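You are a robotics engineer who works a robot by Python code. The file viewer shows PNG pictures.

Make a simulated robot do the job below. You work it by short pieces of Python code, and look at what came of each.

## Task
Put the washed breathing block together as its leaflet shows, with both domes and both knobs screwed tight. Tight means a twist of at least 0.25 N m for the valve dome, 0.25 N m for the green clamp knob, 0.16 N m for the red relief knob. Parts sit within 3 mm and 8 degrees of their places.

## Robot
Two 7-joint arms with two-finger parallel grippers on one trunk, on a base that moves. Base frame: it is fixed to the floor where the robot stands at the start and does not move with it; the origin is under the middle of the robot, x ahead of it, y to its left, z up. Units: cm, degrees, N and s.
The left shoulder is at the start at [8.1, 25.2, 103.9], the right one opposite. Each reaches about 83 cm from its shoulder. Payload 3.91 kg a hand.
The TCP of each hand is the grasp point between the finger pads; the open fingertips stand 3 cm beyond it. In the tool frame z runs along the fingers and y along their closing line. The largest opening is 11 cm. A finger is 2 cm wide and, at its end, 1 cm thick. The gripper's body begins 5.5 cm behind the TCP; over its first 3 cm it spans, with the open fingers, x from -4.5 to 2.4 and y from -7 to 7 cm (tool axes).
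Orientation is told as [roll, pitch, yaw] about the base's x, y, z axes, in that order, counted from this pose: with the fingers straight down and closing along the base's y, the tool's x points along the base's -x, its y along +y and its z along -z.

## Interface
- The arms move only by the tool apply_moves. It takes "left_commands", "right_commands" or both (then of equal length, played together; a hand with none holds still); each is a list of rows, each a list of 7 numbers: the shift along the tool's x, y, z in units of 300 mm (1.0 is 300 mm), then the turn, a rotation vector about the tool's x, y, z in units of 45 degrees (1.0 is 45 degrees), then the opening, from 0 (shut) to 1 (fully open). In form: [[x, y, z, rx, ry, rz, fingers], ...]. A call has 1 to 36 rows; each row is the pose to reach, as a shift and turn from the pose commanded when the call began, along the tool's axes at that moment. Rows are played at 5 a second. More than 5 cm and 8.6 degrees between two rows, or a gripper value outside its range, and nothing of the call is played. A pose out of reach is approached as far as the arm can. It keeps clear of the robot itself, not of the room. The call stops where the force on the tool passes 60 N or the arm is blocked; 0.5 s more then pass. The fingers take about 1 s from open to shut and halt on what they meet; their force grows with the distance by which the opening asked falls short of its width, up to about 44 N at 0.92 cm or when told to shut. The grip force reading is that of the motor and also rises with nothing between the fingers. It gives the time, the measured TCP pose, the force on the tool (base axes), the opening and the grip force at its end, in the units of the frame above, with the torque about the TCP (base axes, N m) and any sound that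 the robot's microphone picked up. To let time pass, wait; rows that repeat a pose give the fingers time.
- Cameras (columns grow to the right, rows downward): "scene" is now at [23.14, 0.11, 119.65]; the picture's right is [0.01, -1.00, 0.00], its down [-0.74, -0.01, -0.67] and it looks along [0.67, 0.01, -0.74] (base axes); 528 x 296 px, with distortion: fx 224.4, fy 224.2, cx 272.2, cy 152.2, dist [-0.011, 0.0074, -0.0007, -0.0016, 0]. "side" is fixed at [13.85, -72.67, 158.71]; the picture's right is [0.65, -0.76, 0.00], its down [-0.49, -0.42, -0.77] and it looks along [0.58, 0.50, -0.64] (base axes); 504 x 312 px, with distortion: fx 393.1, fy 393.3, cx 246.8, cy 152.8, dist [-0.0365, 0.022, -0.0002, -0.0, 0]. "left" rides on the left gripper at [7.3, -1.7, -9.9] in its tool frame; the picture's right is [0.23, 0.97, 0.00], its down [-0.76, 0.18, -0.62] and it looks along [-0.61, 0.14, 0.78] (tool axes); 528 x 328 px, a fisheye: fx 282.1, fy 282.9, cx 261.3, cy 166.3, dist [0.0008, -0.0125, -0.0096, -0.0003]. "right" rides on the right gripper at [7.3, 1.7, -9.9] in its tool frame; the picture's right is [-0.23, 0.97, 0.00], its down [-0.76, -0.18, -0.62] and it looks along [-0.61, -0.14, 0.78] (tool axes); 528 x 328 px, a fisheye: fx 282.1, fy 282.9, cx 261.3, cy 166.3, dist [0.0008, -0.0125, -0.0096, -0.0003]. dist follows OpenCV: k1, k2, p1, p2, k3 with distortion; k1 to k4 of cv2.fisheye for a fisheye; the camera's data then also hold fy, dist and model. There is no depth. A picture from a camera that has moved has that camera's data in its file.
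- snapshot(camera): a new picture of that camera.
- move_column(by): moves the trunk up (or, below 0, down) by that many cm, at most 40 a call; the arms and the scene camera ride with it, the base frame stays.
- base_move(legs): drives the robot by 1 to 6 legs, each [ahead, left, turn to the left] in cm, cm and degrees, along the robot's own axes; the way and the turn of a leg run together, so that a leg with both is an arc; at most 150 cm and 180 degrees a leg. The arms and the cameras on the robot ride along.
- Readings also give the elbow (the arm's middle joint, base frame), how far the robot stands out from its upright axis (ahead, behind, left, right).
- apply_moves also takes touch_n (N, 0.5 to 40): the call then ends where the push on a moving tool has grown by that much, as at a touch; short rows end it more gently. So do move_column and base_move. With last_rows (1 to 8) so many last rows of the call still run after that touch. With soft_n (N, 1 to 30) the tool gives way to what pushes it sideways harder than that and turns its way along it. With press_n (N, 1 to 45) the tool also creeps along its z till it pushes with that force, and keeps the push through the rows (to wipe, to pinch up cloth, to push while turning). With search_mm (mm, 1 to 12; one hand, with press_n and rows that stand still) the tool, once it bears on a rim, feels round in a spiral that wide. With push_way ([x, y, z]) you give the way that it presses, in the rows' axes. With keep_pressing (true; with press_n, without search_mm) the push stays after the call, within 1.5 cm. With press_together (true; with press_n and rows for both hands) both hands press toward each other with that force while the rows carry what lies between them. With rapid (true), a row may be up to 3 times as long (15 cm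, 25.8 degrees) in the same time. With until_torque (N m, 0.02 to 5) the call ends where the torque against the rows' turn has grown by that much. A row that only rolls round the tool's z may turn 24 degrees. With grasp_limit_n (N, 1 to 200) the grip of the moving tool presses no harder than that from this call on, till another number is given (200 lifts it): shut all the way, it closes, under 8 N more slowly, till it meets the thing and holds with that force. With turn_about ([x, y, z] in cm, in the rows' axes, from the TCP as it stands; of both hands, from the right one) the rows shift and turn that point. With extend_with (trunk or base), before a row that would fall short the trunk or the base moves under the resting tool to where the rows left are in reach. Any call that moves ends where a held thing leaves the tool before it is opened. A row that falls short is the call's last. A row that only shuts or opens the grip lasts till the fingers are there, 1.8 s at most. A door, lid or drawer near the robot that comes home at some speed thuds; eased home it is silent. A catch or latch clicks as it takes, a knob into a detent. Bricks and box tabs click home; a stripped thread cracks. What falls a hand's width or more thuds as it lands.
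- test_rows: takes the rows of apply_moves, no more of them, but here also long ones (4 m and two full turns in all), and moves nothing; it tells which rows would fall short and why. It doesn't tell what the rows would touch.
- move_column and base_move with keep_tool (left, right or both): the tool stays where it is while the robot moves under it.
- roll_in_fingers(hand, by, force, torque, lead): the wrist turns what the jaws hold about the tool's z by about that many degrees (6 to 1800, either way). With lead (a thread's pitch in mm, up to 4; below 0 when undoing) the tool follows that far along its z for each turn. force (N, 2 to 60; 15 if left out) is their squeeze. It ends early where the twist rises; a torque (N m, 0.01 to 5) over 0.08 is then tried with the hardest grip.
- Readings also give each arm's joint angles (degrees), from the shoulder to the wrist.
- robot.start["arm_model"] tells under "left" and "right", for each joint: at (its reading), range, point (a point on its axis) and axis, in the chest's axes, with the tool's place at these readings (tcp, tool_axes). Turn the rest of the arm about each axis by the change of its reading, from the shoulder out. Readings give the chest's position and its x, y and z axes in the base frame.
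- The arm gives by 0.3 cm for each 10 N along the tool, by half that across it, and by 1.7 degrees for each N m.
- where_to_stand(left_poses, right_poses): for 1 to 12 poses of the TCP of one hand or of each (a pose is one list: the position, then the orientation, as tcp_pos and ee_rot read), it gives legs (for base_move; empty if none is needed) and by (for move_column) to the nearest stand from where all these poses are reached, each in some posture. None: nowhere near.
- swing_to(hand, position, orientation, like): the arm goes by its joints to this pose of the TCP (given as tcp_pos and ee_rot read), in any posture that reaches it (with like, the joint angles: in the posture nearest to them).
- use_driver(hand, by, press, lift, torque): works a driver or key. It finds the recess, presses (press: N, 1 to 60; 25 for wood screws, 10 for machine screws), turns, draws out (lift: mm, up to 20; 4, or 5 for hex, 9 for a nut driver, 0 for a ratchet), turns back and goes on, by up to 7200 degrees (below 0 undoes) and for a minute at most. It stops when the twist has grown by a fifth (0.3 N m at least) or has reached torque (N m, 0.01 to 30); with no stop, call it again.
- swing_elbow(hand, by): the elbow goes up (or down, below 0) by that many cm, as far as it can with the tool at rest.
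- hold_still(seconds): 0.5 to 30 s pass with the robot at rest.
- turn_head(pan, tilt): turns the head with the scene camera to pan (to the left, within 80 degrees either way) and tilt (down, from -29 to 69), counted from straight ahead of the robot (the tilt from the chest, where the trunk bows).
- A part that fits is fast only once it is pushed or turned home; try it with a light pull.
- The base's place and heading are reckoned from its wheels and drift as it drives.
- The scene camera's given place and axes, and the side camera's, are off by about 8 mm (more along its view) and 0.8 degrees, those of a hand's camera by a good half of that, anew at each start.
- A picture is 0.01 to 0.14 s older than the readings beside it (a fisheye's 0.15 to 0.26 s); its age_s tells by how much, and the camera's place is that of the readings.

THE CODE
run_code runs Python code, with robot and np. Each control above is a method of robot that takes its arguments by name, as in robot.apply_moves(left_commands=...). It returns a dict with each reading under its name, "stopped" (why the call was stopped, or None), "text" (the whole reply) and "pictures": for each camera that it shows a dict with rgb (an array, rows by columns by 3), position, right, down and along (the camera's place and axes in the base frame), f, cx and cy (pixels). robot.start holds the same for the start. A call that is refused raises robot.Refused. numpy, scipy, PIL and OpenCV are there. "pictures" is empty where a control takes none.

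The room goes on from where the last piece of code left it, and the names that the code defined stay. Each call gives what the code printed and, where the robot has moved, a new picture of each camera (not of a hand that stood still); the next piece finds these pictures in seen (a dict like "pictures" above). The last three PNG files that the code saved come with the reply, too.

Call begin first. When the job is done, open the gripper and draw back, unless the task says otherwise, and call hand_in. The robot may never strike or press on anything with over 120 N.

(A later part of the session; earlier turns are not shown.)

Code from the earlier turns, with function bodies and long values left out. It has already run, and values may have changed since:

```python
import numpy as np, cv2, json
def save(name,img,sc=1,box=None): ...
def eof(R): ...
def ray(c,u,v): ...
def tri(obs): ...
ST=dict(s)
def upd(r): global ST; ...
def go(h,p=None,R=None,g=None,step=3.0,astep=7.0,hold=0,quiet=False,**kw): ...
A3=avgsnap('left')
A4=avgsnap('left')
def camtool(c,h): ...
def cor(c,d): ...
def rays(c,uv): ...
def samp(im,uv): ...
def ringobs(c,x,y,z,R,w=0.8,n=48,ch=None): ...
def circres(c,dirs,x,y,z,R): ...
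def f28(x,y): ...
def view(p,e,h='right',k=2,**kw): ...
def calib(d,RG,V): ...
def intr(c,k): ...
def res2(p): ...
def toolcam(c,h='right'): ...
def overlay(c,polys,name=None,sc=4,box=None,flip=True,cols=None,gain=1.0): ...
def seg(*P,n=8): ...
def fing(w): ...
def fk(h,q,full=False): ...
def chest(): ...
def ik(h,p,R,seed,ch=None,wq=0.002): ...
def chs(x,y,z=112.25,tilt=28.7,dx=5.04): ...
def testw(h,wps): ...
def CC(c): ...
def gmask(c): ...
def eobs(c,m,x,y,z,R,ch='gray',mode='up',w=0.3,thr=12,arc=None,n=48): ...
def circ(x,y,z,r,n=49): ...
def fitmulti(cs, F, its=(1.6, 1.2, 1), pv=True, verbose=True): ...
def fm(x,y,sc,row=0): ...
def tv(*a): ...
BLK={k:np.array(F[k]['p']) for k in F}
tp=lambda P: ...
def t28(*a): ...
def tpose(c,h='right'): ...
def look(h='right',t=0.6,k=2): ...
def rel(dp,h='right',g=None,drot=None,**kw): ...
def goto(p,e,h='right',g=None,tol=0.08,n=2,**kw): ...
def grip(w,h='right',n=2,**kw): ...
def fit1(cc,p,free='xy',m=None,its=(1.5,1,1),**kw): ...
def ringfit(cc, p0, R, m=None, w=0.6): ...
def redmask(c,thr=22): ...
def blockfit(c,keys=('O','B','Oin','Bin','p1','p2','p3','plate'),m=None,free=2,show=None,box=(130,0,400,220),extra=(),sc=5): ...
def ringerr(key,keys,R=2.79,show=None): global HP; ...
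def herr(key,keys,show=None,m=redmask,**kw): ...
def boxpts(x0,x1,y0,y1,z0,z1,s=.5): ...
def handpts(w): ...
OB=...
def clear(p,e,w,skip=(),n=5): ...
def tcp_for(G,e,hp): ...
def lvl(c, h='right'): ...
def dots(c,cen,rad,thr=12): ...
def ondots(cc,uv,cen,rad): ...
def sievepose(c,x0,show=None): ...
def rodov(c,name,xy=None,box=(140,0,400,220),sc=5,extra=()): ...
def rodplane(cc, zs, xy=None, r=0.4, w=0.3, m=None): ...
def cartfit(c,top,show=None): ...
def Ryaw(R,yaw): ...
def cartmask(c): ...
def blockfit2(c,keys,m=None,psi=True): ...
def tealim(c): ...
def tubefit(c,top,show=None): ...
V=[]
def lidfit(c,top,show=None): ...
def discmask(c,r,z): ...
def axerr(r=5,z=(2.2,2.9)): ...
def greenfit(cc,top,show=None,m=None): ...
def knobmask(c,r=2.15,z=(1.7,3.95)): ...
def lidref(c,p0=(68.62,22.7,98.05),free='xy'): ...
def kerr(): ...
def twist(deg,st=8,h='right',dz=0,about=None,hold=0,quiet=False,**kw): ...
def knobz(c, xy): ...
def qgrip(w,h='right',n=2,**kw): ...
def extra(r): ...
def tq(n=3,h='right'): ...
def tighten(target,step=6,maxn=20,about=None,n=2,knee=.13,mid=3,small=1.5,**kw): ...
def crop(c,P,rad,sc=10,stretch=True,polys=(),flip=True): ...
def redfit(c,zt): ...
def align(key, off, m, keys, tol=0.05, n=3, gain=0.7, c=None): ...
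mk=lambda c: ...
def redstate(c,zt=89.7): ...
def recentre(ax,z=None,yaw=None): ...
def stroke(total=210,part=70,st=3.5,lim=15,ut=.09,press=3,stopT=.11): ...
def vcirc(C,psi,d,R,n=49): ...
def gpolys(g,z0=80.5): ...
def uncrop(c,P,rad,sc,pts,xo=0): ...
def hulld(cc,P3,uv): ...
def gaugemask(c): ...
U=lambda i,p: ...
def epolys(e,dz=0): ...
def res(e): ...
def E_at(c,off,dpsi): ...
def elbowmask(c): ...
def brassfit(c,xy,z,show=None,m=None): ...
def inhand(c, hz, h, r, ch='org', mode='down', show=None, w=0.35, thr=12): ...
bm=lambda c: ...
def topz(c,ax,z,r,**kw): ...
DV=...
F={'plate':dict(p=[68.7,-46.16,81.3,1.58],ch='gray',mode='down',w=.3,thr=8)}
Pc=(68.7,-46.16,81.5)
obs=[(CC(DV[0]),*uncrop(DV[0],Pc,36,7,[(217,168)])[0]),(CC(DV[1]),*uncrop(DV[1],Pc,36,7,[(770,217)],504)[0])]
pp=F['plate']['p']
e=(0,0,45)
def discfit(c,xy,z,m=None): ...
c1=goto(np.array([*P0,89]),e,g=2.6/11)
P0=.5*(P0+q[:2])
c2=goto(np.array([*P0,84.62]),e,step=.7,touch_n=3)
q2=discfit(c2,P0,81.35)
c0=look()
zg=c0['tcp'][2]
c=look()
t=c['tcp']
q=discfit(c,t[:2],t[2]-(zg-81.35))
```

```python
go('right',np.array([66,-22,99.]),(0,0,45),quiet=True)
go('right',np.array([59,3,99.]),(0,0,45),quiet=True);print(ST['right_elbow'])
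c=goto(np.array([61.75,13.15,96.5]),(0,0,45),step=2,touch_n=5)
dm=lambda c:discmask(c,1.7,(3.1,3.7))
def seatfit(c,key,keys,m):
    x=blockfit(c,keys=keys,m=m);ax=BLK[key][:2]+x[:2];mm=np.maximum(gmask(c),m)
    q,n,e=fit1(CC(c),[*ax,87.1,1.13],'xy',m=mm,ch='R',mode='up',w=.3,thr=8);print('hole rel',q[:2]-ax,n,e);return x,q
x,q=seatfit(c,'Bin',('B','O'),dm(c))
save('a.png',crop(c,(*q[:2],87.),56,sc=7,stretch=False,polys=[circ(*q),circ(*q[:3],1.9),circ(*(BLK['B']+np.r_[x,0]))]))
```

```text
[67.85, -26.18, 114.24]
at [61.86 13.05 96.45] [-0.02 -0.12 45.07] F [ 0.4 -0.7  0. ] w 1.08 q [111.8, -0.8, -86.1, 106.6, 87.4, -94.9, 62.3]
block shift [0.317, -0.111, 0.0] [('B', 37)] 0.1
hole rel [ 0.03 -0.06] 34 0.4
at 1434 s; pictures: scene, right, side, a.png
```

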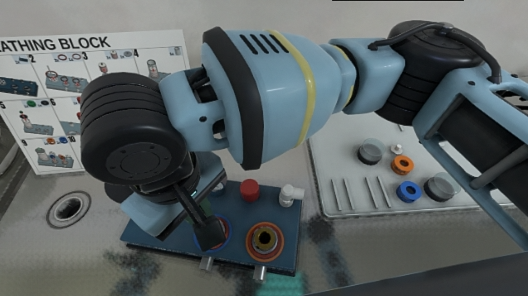

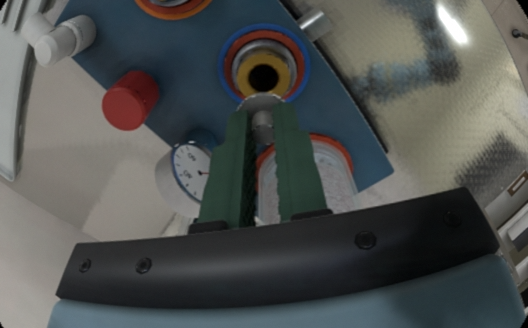

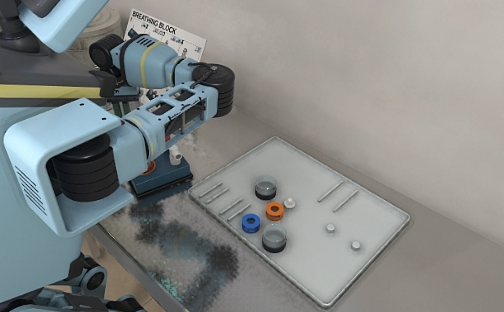

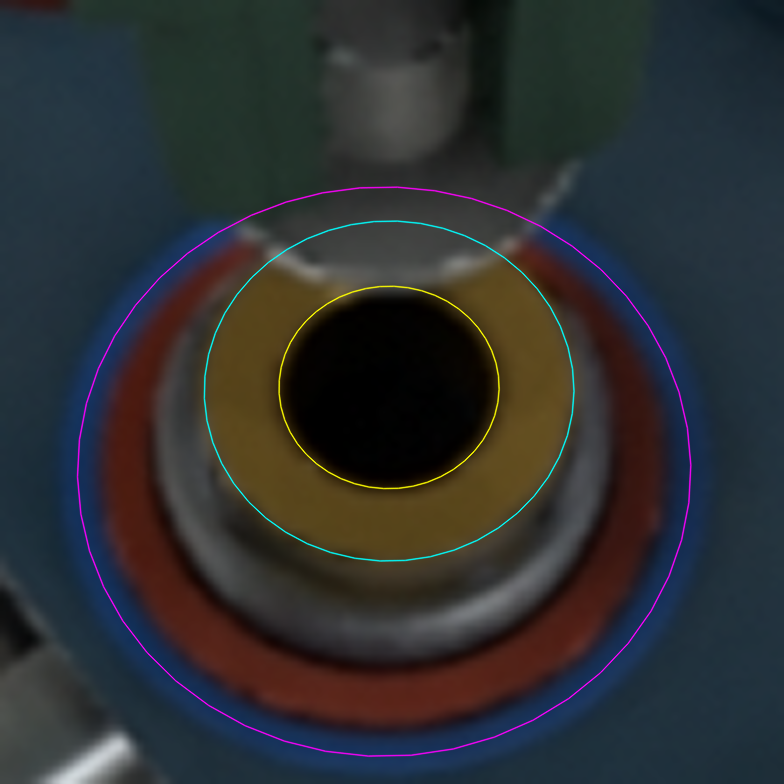

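```python
BLK['Bs']=BLK['Bin']+np.array([.03,-.05,0,0])
c=goto(np.array([61.8,13.12,91.65]),(0,0,45),step=1,touch_n=4)
do=(0.02,0,4.1)
c,err=align('Bs',do,dm,('B',),c=c,tol=.06)
r=rel((0,0,-1.5),step=.06,touch_n=2.5)
c,err=align('Bs',do,dm,('B',),n=0);print(c['F'],c['T'])
t=c['tcp'];save('a.png',crop(c,(*t[:2],87.),66,sc=6,stretch=False,polys=[circ(*t[:2],87.1,1.9),circ(*t[:2],t[2]-3.27,1.52)]))
```

```text
at [61.73 13.03 91.59] [-0.   -0.03 45.04] F [ 0.1  1.  -0.2] w 1.08 q [108.0, -0.5, -91.4, 106.1, 82.3, -90.8, 61.8]
block shift [0.2, -0.095, 0.0] [('B', 33)] 0.25
  err [0.047, 0.104] tcp [61.73 13.03 91.59]
block shift [0.126, -0.043, 0.0] [('B', 34)] 0.09
  err [0.012, -0.011] tcp [61.69 13.2  91.48]
right pos [61.89, 13.07, 90.72] rot [0.1, -0.1, 45.1] F [0.8, -0.7, -0.8] T [-0.01, 0.0, -0.02] w 1.08 gf 15.7 q [107.2, -0.6, -92.2, 105.7, 81.4, -90.2, 61.6]
t 1441.5 stopped stopped in row 16 (right hand): the force on the tool changed by as much as was asked; the commanded pose now lies on the row's line, as far along as the tool got ["right joints allow a turn about the tool's z of: [120.0, -230.0]", "stopped in row 16 (right hand): the force on the tool changed by as much as was asked; the commanded pose now lies on the row's line, as far along as the tool got"]
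block shift [0.235, -0.144, 0.0] [('B', 33)] 0.13
  err [0.007, 0.03] tcp [61.81 13.05 90.66]
[-0.1  0.5 -0.1] [0.   0.01 0.01]
at 1442 s; pictures: scene, right, side, a.png
```

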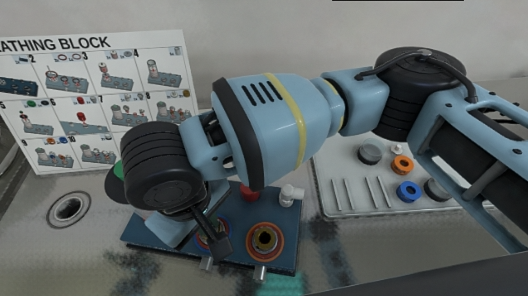

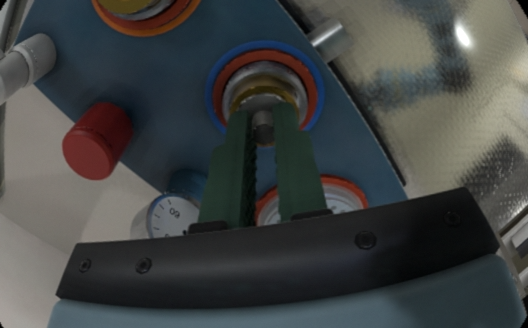

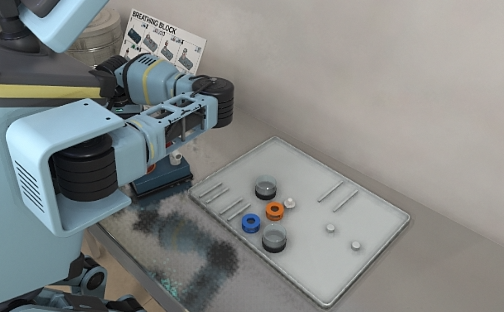

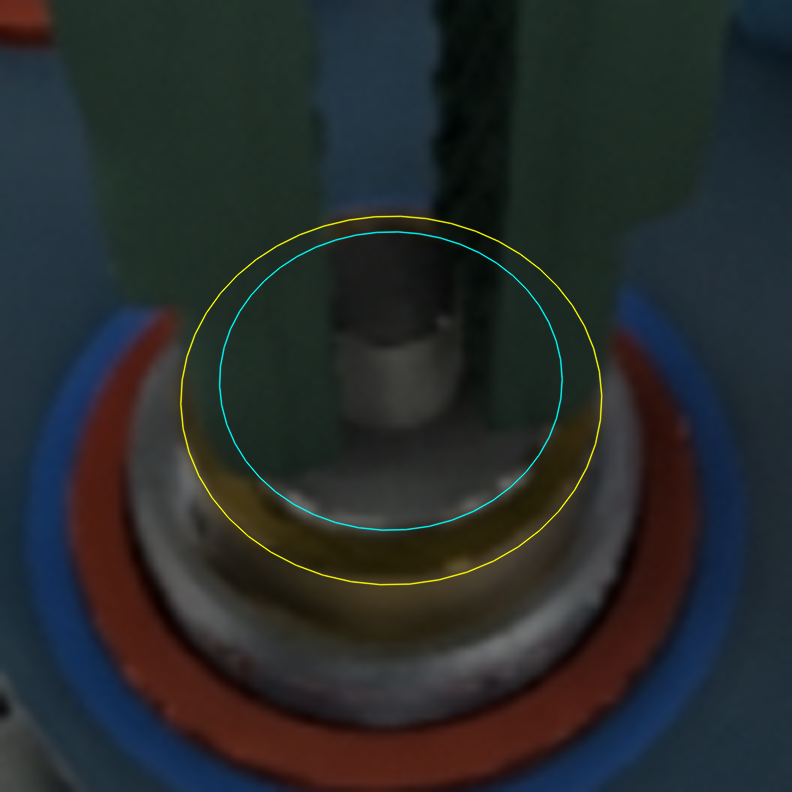

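```python
r=qgrip(2.8);r=rel((0,0,3.5),step=1,quiet=True);c=look()
x=blockfit(c,keys=('B','O'));ax=BLK['Bs'][:2]+x[:2];P=topz(c,ax,87.37,1.52,ch='B',mode='down',w=.25,thr=6)
save('a.png',crop(c,(*ax,87),56,sc=6,stretch=True,polys=[circ(*ax,87.37,1.52),circ(*ax,88.82,.57),circ(*ax,87.1,1.9)]))
OB['B']=(61.75,13.15,2.45,88.85)
rel((-2,-3,5),quiet=True)
go('right',np.array([62,-5,100.]),(0,0,45),quiet=True)
P0=np.array([76.85,-34.6])
for yaw in (0,20,45,70,90,110): print(yaw,clear(np.array([*P0,84.6]),(0,0,yaw),2.6,skip=('disc1',),n=2))
e=(0,0,20);go('right',np.array([72,-22,97.]),e,g=2.6/11,quiet=True)
c1=goto(np.array([*P0,89.5]),e);q=discfit(c1,P0,81.35);q=discfit(c1,q[:2],81.35)
save('b.png',crop(c1,(*P0,82),50,sc=6,stretch=False,polys=[circ(*q),circ(*q[:2],82.8,.57)]))
```

```text
block shift [0.163, -0.172, 0.0] [('B', 43), ('O', 7)] 0.27
axis [61.73 13.05] top at [61.73 13.05 87.38] 48 0.23
0 [(1.65, 'f+', 'orange'), (1.74, 'f+', 'dome1')]
20 [(0.98, 'f+', 'orange'), (1.56, 'f+', 'dome1')]
45 [(0.29, 'f+', 'orange'), (1.94, 'f+', 'dome1')]
70 [(0.4, 'f+', 'orange'), (3.05, 'f+', 'dome1')]
90 [(0.3, 'f+', 'orange'), (3.71, 'f+', 'dome1')]
110 [(0.31, 'f+', 'orange'), (3.29, 'f-', 'dome1')]
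at [ 76.89 -34.53  89.44] [ 0.01 -0.34 19.91] F [-0.7 -0.9  0. ] w 2.67 q [99.9, 67.0, -80.9, 102.7, 82.7, -85.6, 15.7]
disc (array([ 76.83, -34.53,  81.35,   1.52]), 48, 0.79)
disc (array([ 76.83, -34.53,  81.35,   1.52]), 48, 0.79)
at 1454 s; pictures: scene, right, side, a.png, b.png
```

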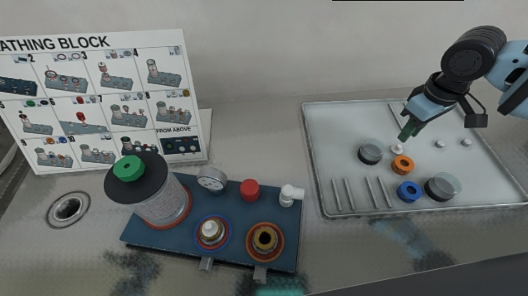

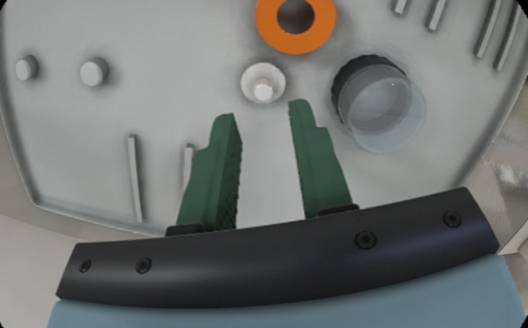

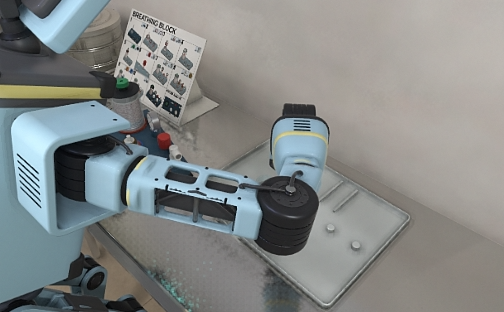

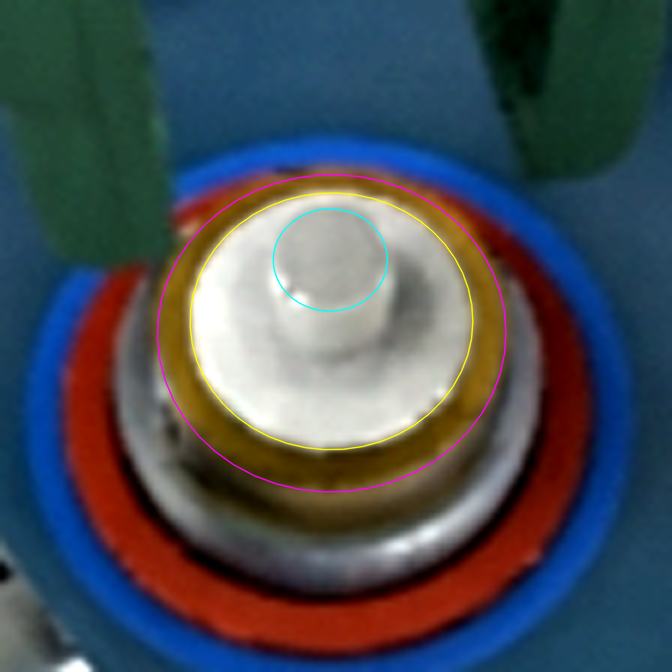

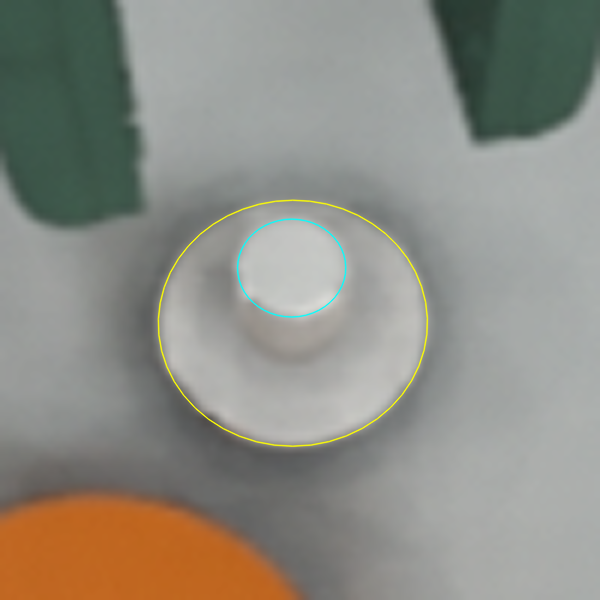

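```python
P0=q[:2].copy();e=(0,0,5)
c2=goto(np.array([*P0,88.5]),e);c2=goto(np.array([*P0,84.62]),e,step=.7,touch_n=3);q2=discfit(c2,P0,81.35)
d=.5*(q2[:2]+P0)-c2['tcp'][:2];print(d)
if np.linalg.norm(d)>.06: rel((*(.7*d),0),quiet=True);c2=look();q2=discfit(c2,P0,81.35);print(c2['tcp'])
assert np.linalg.norm(q2[:2]-c2['tcp'][:2])<.2
qgrip(1.7);grip(0,grasp_limit_n=9);c0=look();print(c0['tcp'],eof(c0['R']),c0['F'],c0['w']);zg=c0['tcp'][2]
c=goto(np.array([*c0['tcp'][:2],93]),eof(c0['R']),step=1.2);OB.pop('disc1')
t=c['tcp'];q=discfit(c,t[:2],t[2]-(zg-81.35));print((q[:3]-t)@c['R'])
save('a.png',np.hstack([crop(cq,cq['tcp']-[0,0,2.6],50,sc=6,stretch=False,polys=[circ(*cq['tcp'][:2],cq['tcp'][2]-(zg-81.35),1.52),circ(*cq['tcp'][:2],cq['tcp'][2]-(zg-82.8),.57)]) for cq in (c0,c)]))
```

```text
at [ 76.83 -34.47  88.6 ] [-0.53 -0.11  5.1 ] F [ 0.2 -0.5  0.7] w 2.67 q [99.7, 66.6, -82.3, 102.6, 81.9, -84.8, 31.0]
at [ 76.81 -34.51  84.64] [-0.01 -0.13  5.21] F [-0.6  0.9  0.6] w 2.67 q [95.3, 65.5, -83.3, 100.6, 79.5, -79.8, 30.5]
disc (array([ 76.9 , -34.64,  81.35,   1.52]), 21, 1.14)
[ 0.06 -0.08]
disc (array([ 76.98, -34.68,  81.35,   1.52]), 24, 0.89)
[ 76.96 -34.71  84.64]
right pos [76.96, -34.7, 84.7] rot [0.3, 0.3, 5.3] F [-0.2, -0.4, 0.0] T [0.0, -0.01, -0.01] w 1.12 gf 6.7 q [95.4, 65.4, -83.2, 99.9, 80.0, -80.2, 29.9]
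t 1464.4 stopped None ["right joints allow a turn about the tool's z of: [140.0, -200.0]"]
[ 76.8 -34.6  84.6] [0.21 0.29 5.18] [-0.7 -0.4 -0.4] 1.12
at [ 76.81 -34.59  93.1 ] [0.3  0.34 5.17] F [ 0.2  0.  -0.3] w 1.12 q [103.4, 67.3, -79.8, 103.4, 85.6, -90.2, 30.6]
few points 5
disc (array([ 76.81, -34.59,  89.85,   1.52]), 5, 99)
[-0.02 -0.02  3.25]
at 1467 s; pictures: scene, right, side, a.png
```

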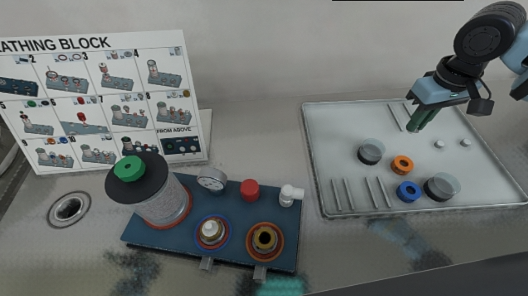

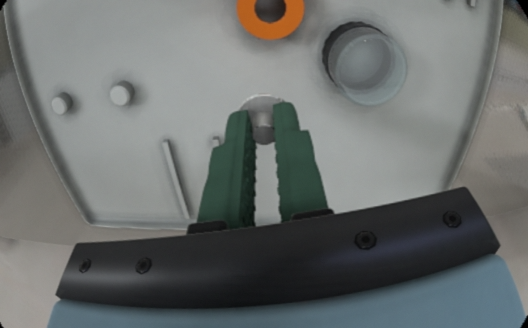

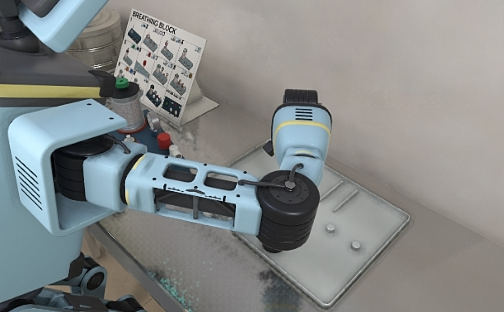

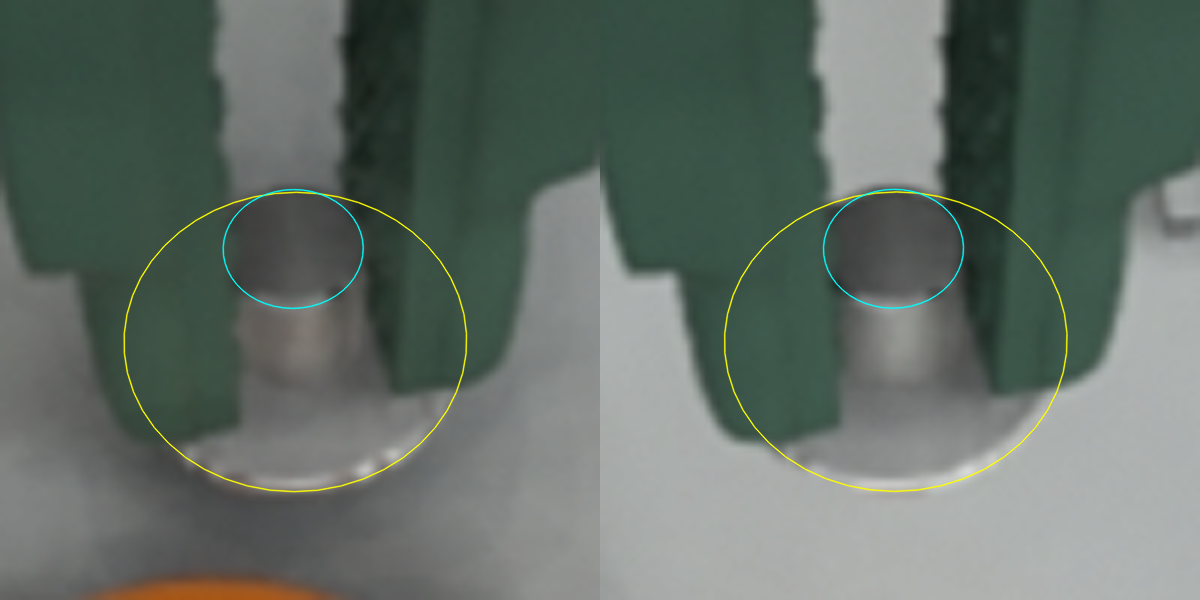

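```python
go('right',np.array([68,-20,99.]),(0,0,50),quiet=True)
go('right',np.array([59,-2,99.]),(0,0,90),quiet=True)
c=goto(np.array([58.5,3.3,96.5]),(0,0,90),step=2,touch_n=5)
x,q=seatfit(c,'Oin',('B','O'),dm(c))
BLK['Os']=BLK['Oin'].copy();BLK['Os'][:2]=q[:2]-x[:2]
assert np.linalg.norm(BLK['Os'][:2]-BLK['Oin'][:2])<.16
c=goto(np.array([*q[:2],91.65]),(0,0,90),step=1,touch_n=4)
do=(0.0,0,4.1)
c,err=align('Os',do,dm,('B','O'),c=c,tol=.06)
r=rel((0,0,-1.5),step=.06,touch_n=2.5)
c,err=align('Os',do,dm,('B','O'),n=0);print(c['F'],c['T'])
t=c['tcp'];save('a.png',crop(c,(*t[:2],87.),66,sc=6,stretch=False,polys=[circ(*t[:2],87.1,1.9),circ(*t[:2],t[2]-3.27,1.52)]))
```

```text
at [58.3   3.43 96.42] [-0.14 -0.07 89.86] F [ 0.6  0.4 -0.2] w 1.12 q [109.6, 14.3, -84.6, 127.9, 87.8, -96.6, 23.5]
block shift [0.188, 0.079, 0.0] [('O', 30)] 0.27
hole rel [-0.02  0.01] 33 0.38
at [58.44  3.42 91.72] [ 0.12 -0.1  90.18] F [ 0.3 -0.1 -0.1] w 1.12 q [104.9, 14.7, -90.0, 126.8, 80.3, -93.8, 21.7]
block shift [0.188, -0.073, 0.0] [('O', 26)] 0.23
  err [0.055, -0.12] tcp [58.44  3.42 91.72]
block shift [0.179, -0.068, 0.0] [('O', 24)] 0.2
  err [0.057, -0.119] tcp [58.43  3.43 91.72]
block shift [0.205, -0.036, 0.0] [('O', 25)] 0.24
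  err [-0.012, -0.027] tcp [58.53  3.36 91.64]
right pos [58.51, 3.42, 90.72] rot [0.1, -0.1, 89.7] F [0.4, -0.6, 1.0] T [0.02, 0.01, 0.04] w 1.12 gf 6.2 q [104.1, 15.0, -91.0, 126.6, 78.9, -93.3, 21.9]
t 1487.7 stopped stopped in row 17 (right hand): the force on the tool changed by as much as was asked; the commanded pose now lies on the row's line, as far along as the tool got ["right joints allow a turn about the tool's z of: [150.0, -190.0]", "stopped in row 17 (right hand): the force on the tool changed by as much as was asked; the commanded pose now lies on the row's line, as far along as the tool got"]
block shift [0.236, 0.002, 0.0] [('O', 29)] 0.29
  err [0.041, -0.052] tcp [58.5   3.43 90.75]
[-0.2  0.2 -1. ] [-0.01 -0.02  0.04]
at 1488 s; pictures: scene, right, side, a.png
```

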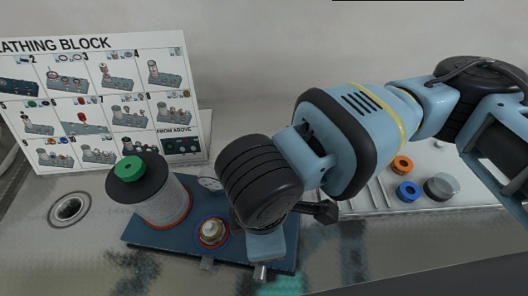

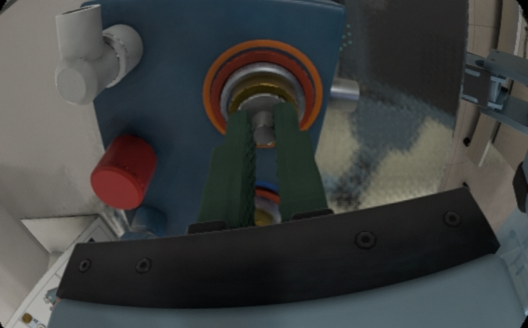

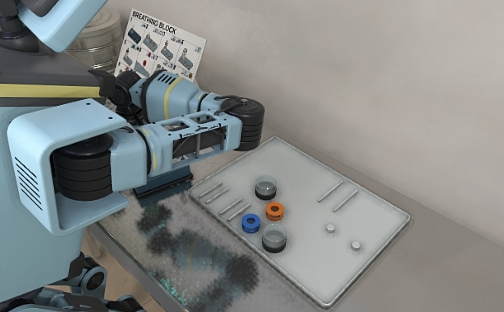

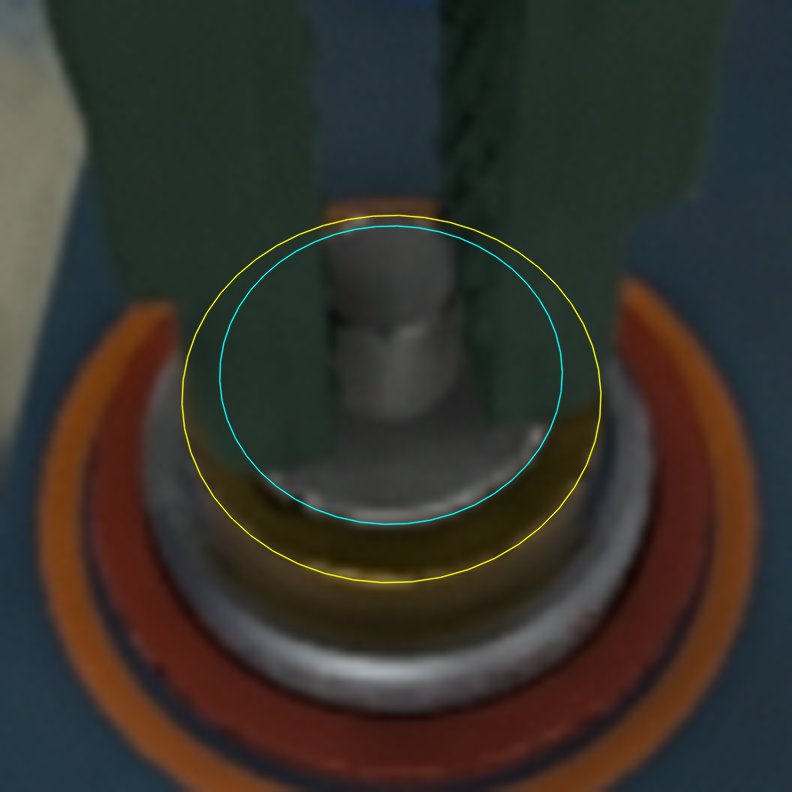

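```python
r=qgrip(2.8);r=rel((0,0,3.5),step=1,quiet=True);c=look()
x=blockfit(c,keys=('B','O'));ax=BLK['Os'][:2]+x[:2];P=topz(c,ax,87.37,1.52,ch='B',mode='down',w=.25,thr=6)
save('a.png',crop(c,(*ax,87),56,sc=6,stretch=True,polys=[circ(*ax,87.37,1.52),circ(*ax,88.82,.57),circ(*ax,87.1,1.9)]))
OB['O']=(58.5,3.35,2.45,88.85)
rel((0,-3,5),quiet=True)
go('right',np.array([64,-20,97.]),(0,0,90),g=6.2/11,quiet=True)
CV=[goto(np.array([64.7,-31.4,90]),(0,0,90)),goto(np.array([68.5,-30.5,89.]),(0,0,170)),goto(np.array([65,-27,88.5]),(0,0,-70))]
save('b.png',np.vstack([np.hstack([crop(c,P_,48,sc=5,stretch=False) for c in CV]) for P_ in ((64.7,-31.36,81.7),(71.83,-33.44,81.7))]))
```

```text
block shift [0.233, 0.037, 0.0] [('B', 20), ('O', 39)] 0.46
axis [58.53  3.42] top at [58.47  3.43 87.63] 48 0.22
at [ 64.77 -31.35  89.88] [ 0.31  0.06 89.74] F [-0.4 -0.2 -0.4] w 6.23 q [97.2, 80.3, -82.2, 130.4, 81.1, -84.3, -39.3]
at [ 68.42 -30.46  88.89] [  0.33  -0.06 170.19] F [ 0.   0.8 -0.6] w 6.23 q [96.2, 73.7, -82.0, 123.1, 79.7, -84.4, -120.5]
right pos [66.89, -28.93, 88.87] rot [0.0, 0.0, -132.7] F [-0.1, -0.5, -0.3] T [0.02, -0.03, -0.04] w 6.23 gf 0.1 q [115.3, 73.4, -104.7, 127.0, 81.1, -78.3, -172.7]
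t 1506.0 stopped None ['right hand out of reach, approached as far as the arm can: row 9 (row 9: joint 7 at its end (1 is at the shoulder); short by 0.1 cm and 3.0 degrees)', "right joints allow a turn about the tool's z of: [340.0, 0.0]"]
Traceback (most recent call last):
  File "code173", line 7, in <module>
    CV=[goto(np.array([64.7,-31.4,90]),(0,0,90)),goto(np.array([68.5,-30.5,89.]),(0,0,170)),goto(np.array([65,-27,88.5]),(0,0,-70))]
                                                                                            ~~~~^^^^^^^^^^^^^^^^^^^^^^^^^^^^^^^^^^^
  File "code36", line 16, in goto
    if r['stopped'] or msg: brief(r,(h,));raise RuntimeError('goto stopped')
                                          ^^^^^^^^^^^^^^^^^^^^^^^^^^^^^^^^^^
RuntimeError: goto stopped
at 1506 s; pictures: scene, right, side, a.png
```

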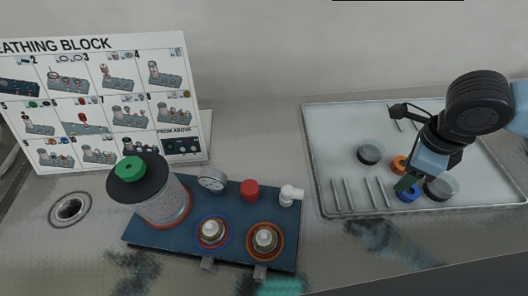

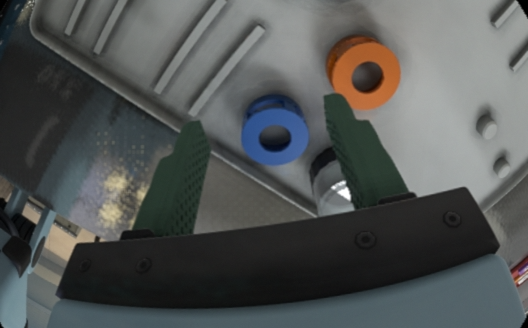

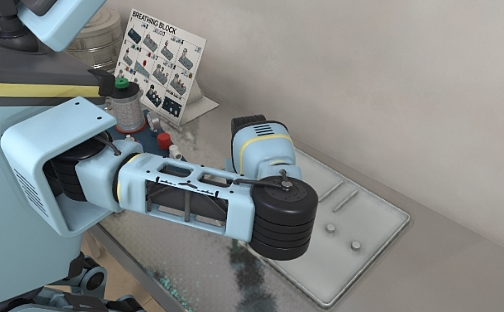

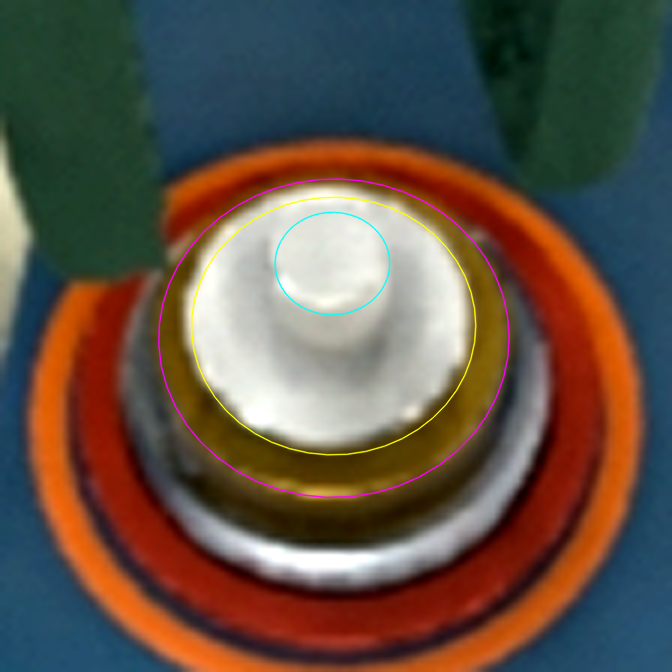

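```python
CV=[look()]
CV.append(goto(np.array([64.7,-31.4,90]),(0,0,120)))
CV.append(goto(np.array([67.5,-31.5,90]),(0,0,10)))
CV.append(goto(np.array([66,-27,88.5]),(0,0,-80)))
save('b.png',np.vstack([np.hstack([crop(c,P_,44,sc=4,stretch=False) for c in CV]) for P_ in ((64.7,-31.36,81.7),(71.83,-33.44,81.7))]))
```

```text
at [ 64.77 -31.22  89.98] [  0.32   0.12 119.94] F [-0.3  0.6 -0.6] w 6.23 q [116.8, 79.9, -103.8, 130.4, 82.0, -80.6, -68.5]
at [ 67.57 -31.56  90.05] [0.14 0.05 9.85] F [-0.4 -0.1 -0.1] w 6.23 q [115.1, 76.7, -100.9, 124.8, 83.5, -80.8, 38.9]
at [ 65.91 -27.05  88.54] [ -0.2    0.44 -80.07] F [ 0.  -0.5 -0.6] w 6.23 q [110.1, 72.0, -99.6, 129.5, 79.8, -79.7, 138.7]
at 1523 s; pictures: scene, right, side, b.png
```

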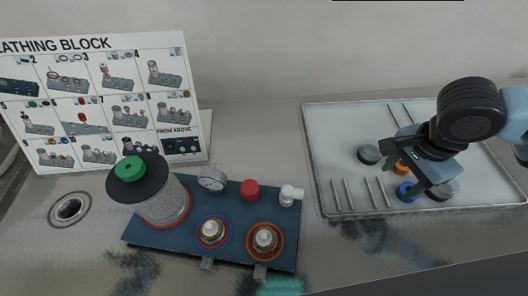

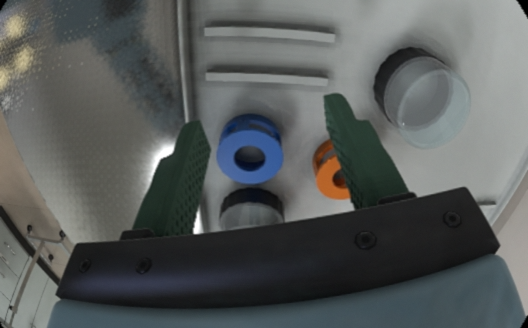

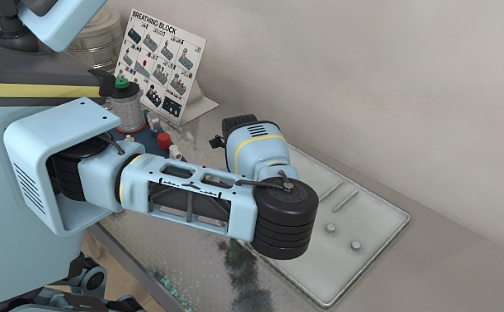

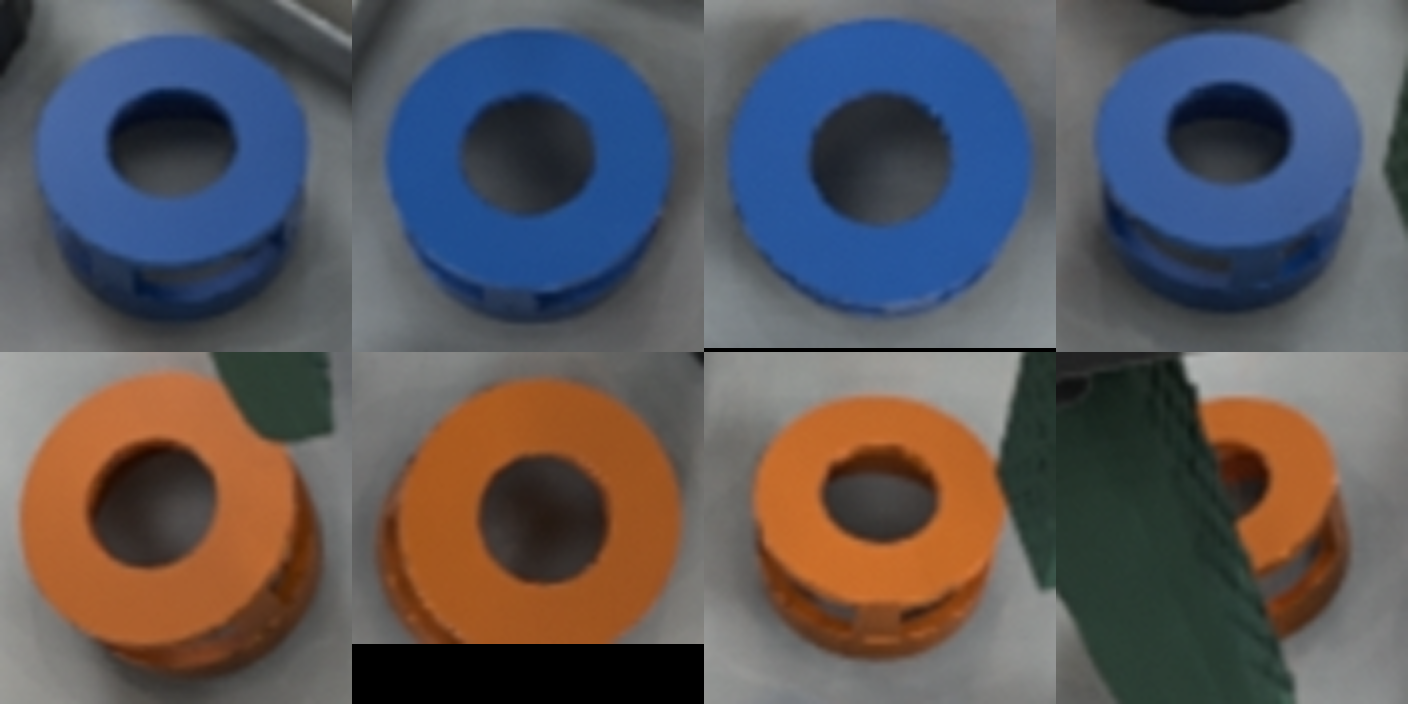

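```python
F={'bt':dict(p=[64.7,-31.36,82.78,2.31],ch='blue',mode='down',w=.3,arc=(85,180)),'bh':dict(p=[64.7,-31.36,82.78,1.1],ch='blue',mode='up',w=.25,arc=(0,70)),
   'bb':dict(p=[64.7,-31.36,80.5,2.31],ch='blue',mode='down',w=.3,arc=(0,60),fix='z'),
   'ot':dict(p=[71.83,-33.44,82.78,2.31],ch='org',mode='down',w=.3,arc=(85,180)),'ob':dict(p=[71.83,-33.44,80.5,2.31],ch='org',mode='down',w=.3,arc=(0,60),fix='z')}
cs=fitmulti(CV,F)
def postang(c,P_,pt,xo,yo,ctr):
    uv=uncrop(c,P_,44,4,[(pt[0]-xo,pt[1]-yo)])[0];o,d=ray(CC(c),*uv);a=d[:2]@d[:2];b_=2*d[:2]@(o[:2]-ctr);c_=(o[:2]-ctr)@(o[:2]-ctr)-2.3**2
    t=(-b_-np.sqrt(b_*b_-4*a*c_))/2/a;Q=o+t*d;return round(np.degrees(np.arctan2(*(Q[:2]-ctr)[::-1]))%90,1),round(Q[2],2)
PB=F['bt']['p'][:2];PO=F['ot']['p'][:2]
print([postang(CV[i],(64.7,-31.36,81.7),pt,352*i,0,PB) for i,pt in ((0,(112,272)),(1,(509,298)),(3,(1255,268)))])
print([postang(CV[i],(71.83,-33.44,81.7),pt,352*i,352,PO) for i,pt in ((0,(255,617)),(2,(880,618)))])
OB['blue']=(*PB,2.35,82.8);OB['orange']=(*PO,2.35,82.8)
for yaw in (-32,30,45,58): print(yaw,clear(np.array([*PB,83.8]),(0,0,yaw),5.8,skip=('blue',),n=3))
save('a.png',overlay(CC(CV[3]),[circ(*PB,80.5,4.15),circ(*PB,81.3,4.15)],None,4,(150,30,400,230)))
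```

```text
bt [ 64.74 -31.39  82.85   2.32] [(0, 25, 0.2), (1, 26, 0.1), (2, 25, 0.1), (3, 25, 0.2)]
bh [ 64.73 -31.39  82.81   1.06] [(0, 19, 0.4), (1, 18, 0.1), (2, 19, 0.1), (3, 18, 0.4)]
bb [ 64.74 -31.38  80.5    2.26] [(0, 16, 0.3), (1, 16, 0.5), (2, 16, 0.3), (3, 16, 0.3)]
ot [ 71.84 -33.45  82.86   2.31] [(0, 20, 0.1), (1, 24, 0.1), (2, 20, 0.1), (3, 12, 0.1)]
ob [ 71.82 -33.47  80.5    2.19] [(0, 16, 0.6), (1, 10, 0.5), (2, 16, 0.3)]
[(np.float64(10.6), np.float64(82.04)), (np.float64(9.7), np.float64(81.91)), (np.float64(7.7), np.float64(82.11))]
[(np.float64(82.6), np.float64(82.1)), (np.float64(86.1), np.float64(82.17))]
-32 [(0.25, 'f-', 'dome2'), (3.3, 'carr', 'dome2'), (3.82, 'f+', 'orange')]
30 [(0.42, 'f-', 'dome2'), (1.99, 'f-', 'orange'), (3.3, 'carr', 'dome2')]
45 [(1.24, 'f-', 'orange'), (1.47, 'f-', 'dome2'), (3.53, 'carr', 'dome2')]
58 [(0.96, 'f-', 'orange'), (2.45, 'f-', 'dome2'), (4.0, 'carr', 'dome2')]
at 1523 s; pictures: a.png
```

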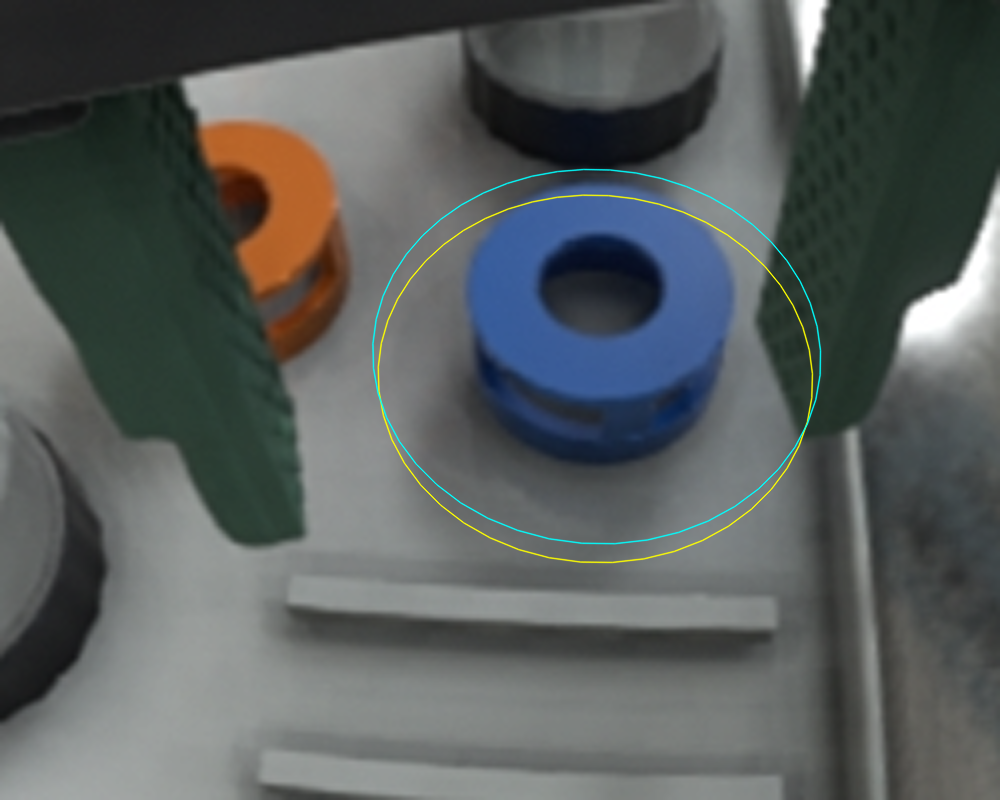

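```python
for i,c in enumerate(V): print(i,c.get('h'),np.round(c['position'],1),np.round(c['along'],2))
import os;print([f for f in os.listdir('.') if f.endswith('png')])
```

```text
0 right [77.9 -0.5 94.2] [ 0.19 -0.94 -0.29]
1 right [ 71.5 -13.   99.7] [ 0.52 -0.34 -0.78]
2 right [ 74.8 -24.1  98.2] [ 0.34  0.52 -0.78]
['a.png', 'c.png', 'b.png']
at 1523 s; pictures: none, as the robot has not moved
```

```python
found=[]
def scan(name,v,d=0):
    if isinstance(v,dict) and 'rgb' in v and 'position' in v:
        p=np.array(v['position']);a=np.array(v['along']);to=np.array([86,34,93])-p;dist=np.linalg.norm(to)
        if dist<40 and to@a/dist>.6: found.append((round(dist,1),name,v))
    elif d<3 and isinstance(v,(list,tuple)) and len(v)<100:
        for i,u in enumerate(v): scan(f'{name}[{i}]',u,d+1)
    elif d<3 and isinstance(v,dict) and len(v)<100:
        for k,u in v.items(): scan(f'{name}[{k!r}]',u,d+1)
for k,v in list(globals().items()):
    if not k.startswith('_') and k!='found': scan(k,v)
for d,n,v in sorted(found,key=lambda t:t[0])[:20]: print(d,n,np.round(v['position'],1),np.round(v['along'],2),v['rgb'].shape)
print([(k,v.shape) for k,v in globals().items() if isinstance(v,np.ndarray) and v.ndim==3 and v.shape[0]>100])
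```

```text
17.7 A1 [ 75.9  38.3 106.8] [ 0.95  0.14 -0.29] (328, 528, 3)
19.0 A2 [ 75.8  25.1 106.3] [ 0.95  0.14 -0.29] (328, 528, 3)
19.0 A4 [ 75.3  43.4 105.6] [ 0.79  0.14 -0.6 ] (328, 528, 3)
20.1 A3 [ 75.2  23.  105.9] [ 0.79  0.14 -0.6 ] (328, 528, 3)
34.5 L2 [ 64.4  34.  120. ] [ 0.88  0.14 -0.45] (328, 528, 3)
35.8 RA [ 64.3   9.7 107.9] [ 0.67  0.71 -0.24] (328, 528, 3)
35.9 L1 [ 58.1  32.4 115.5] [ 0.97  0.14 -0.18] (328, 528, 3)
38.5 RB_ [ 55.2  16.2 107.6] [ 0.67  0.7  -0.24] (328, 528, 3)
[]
at 1523 s; pictures: none, as the robot has not moved
```

```python
for c,n in ((A4,'a.png'),(A3,'b.png')):
    save(n,cv2.resize(np.ascontiguousarray(c['rgb'][::-1,::-1]),None,fx=3,fy=3,interpolation=cv2.INTER_CUBIC))
```

```text
at 1523 s; pictures: a.png, b.png
```

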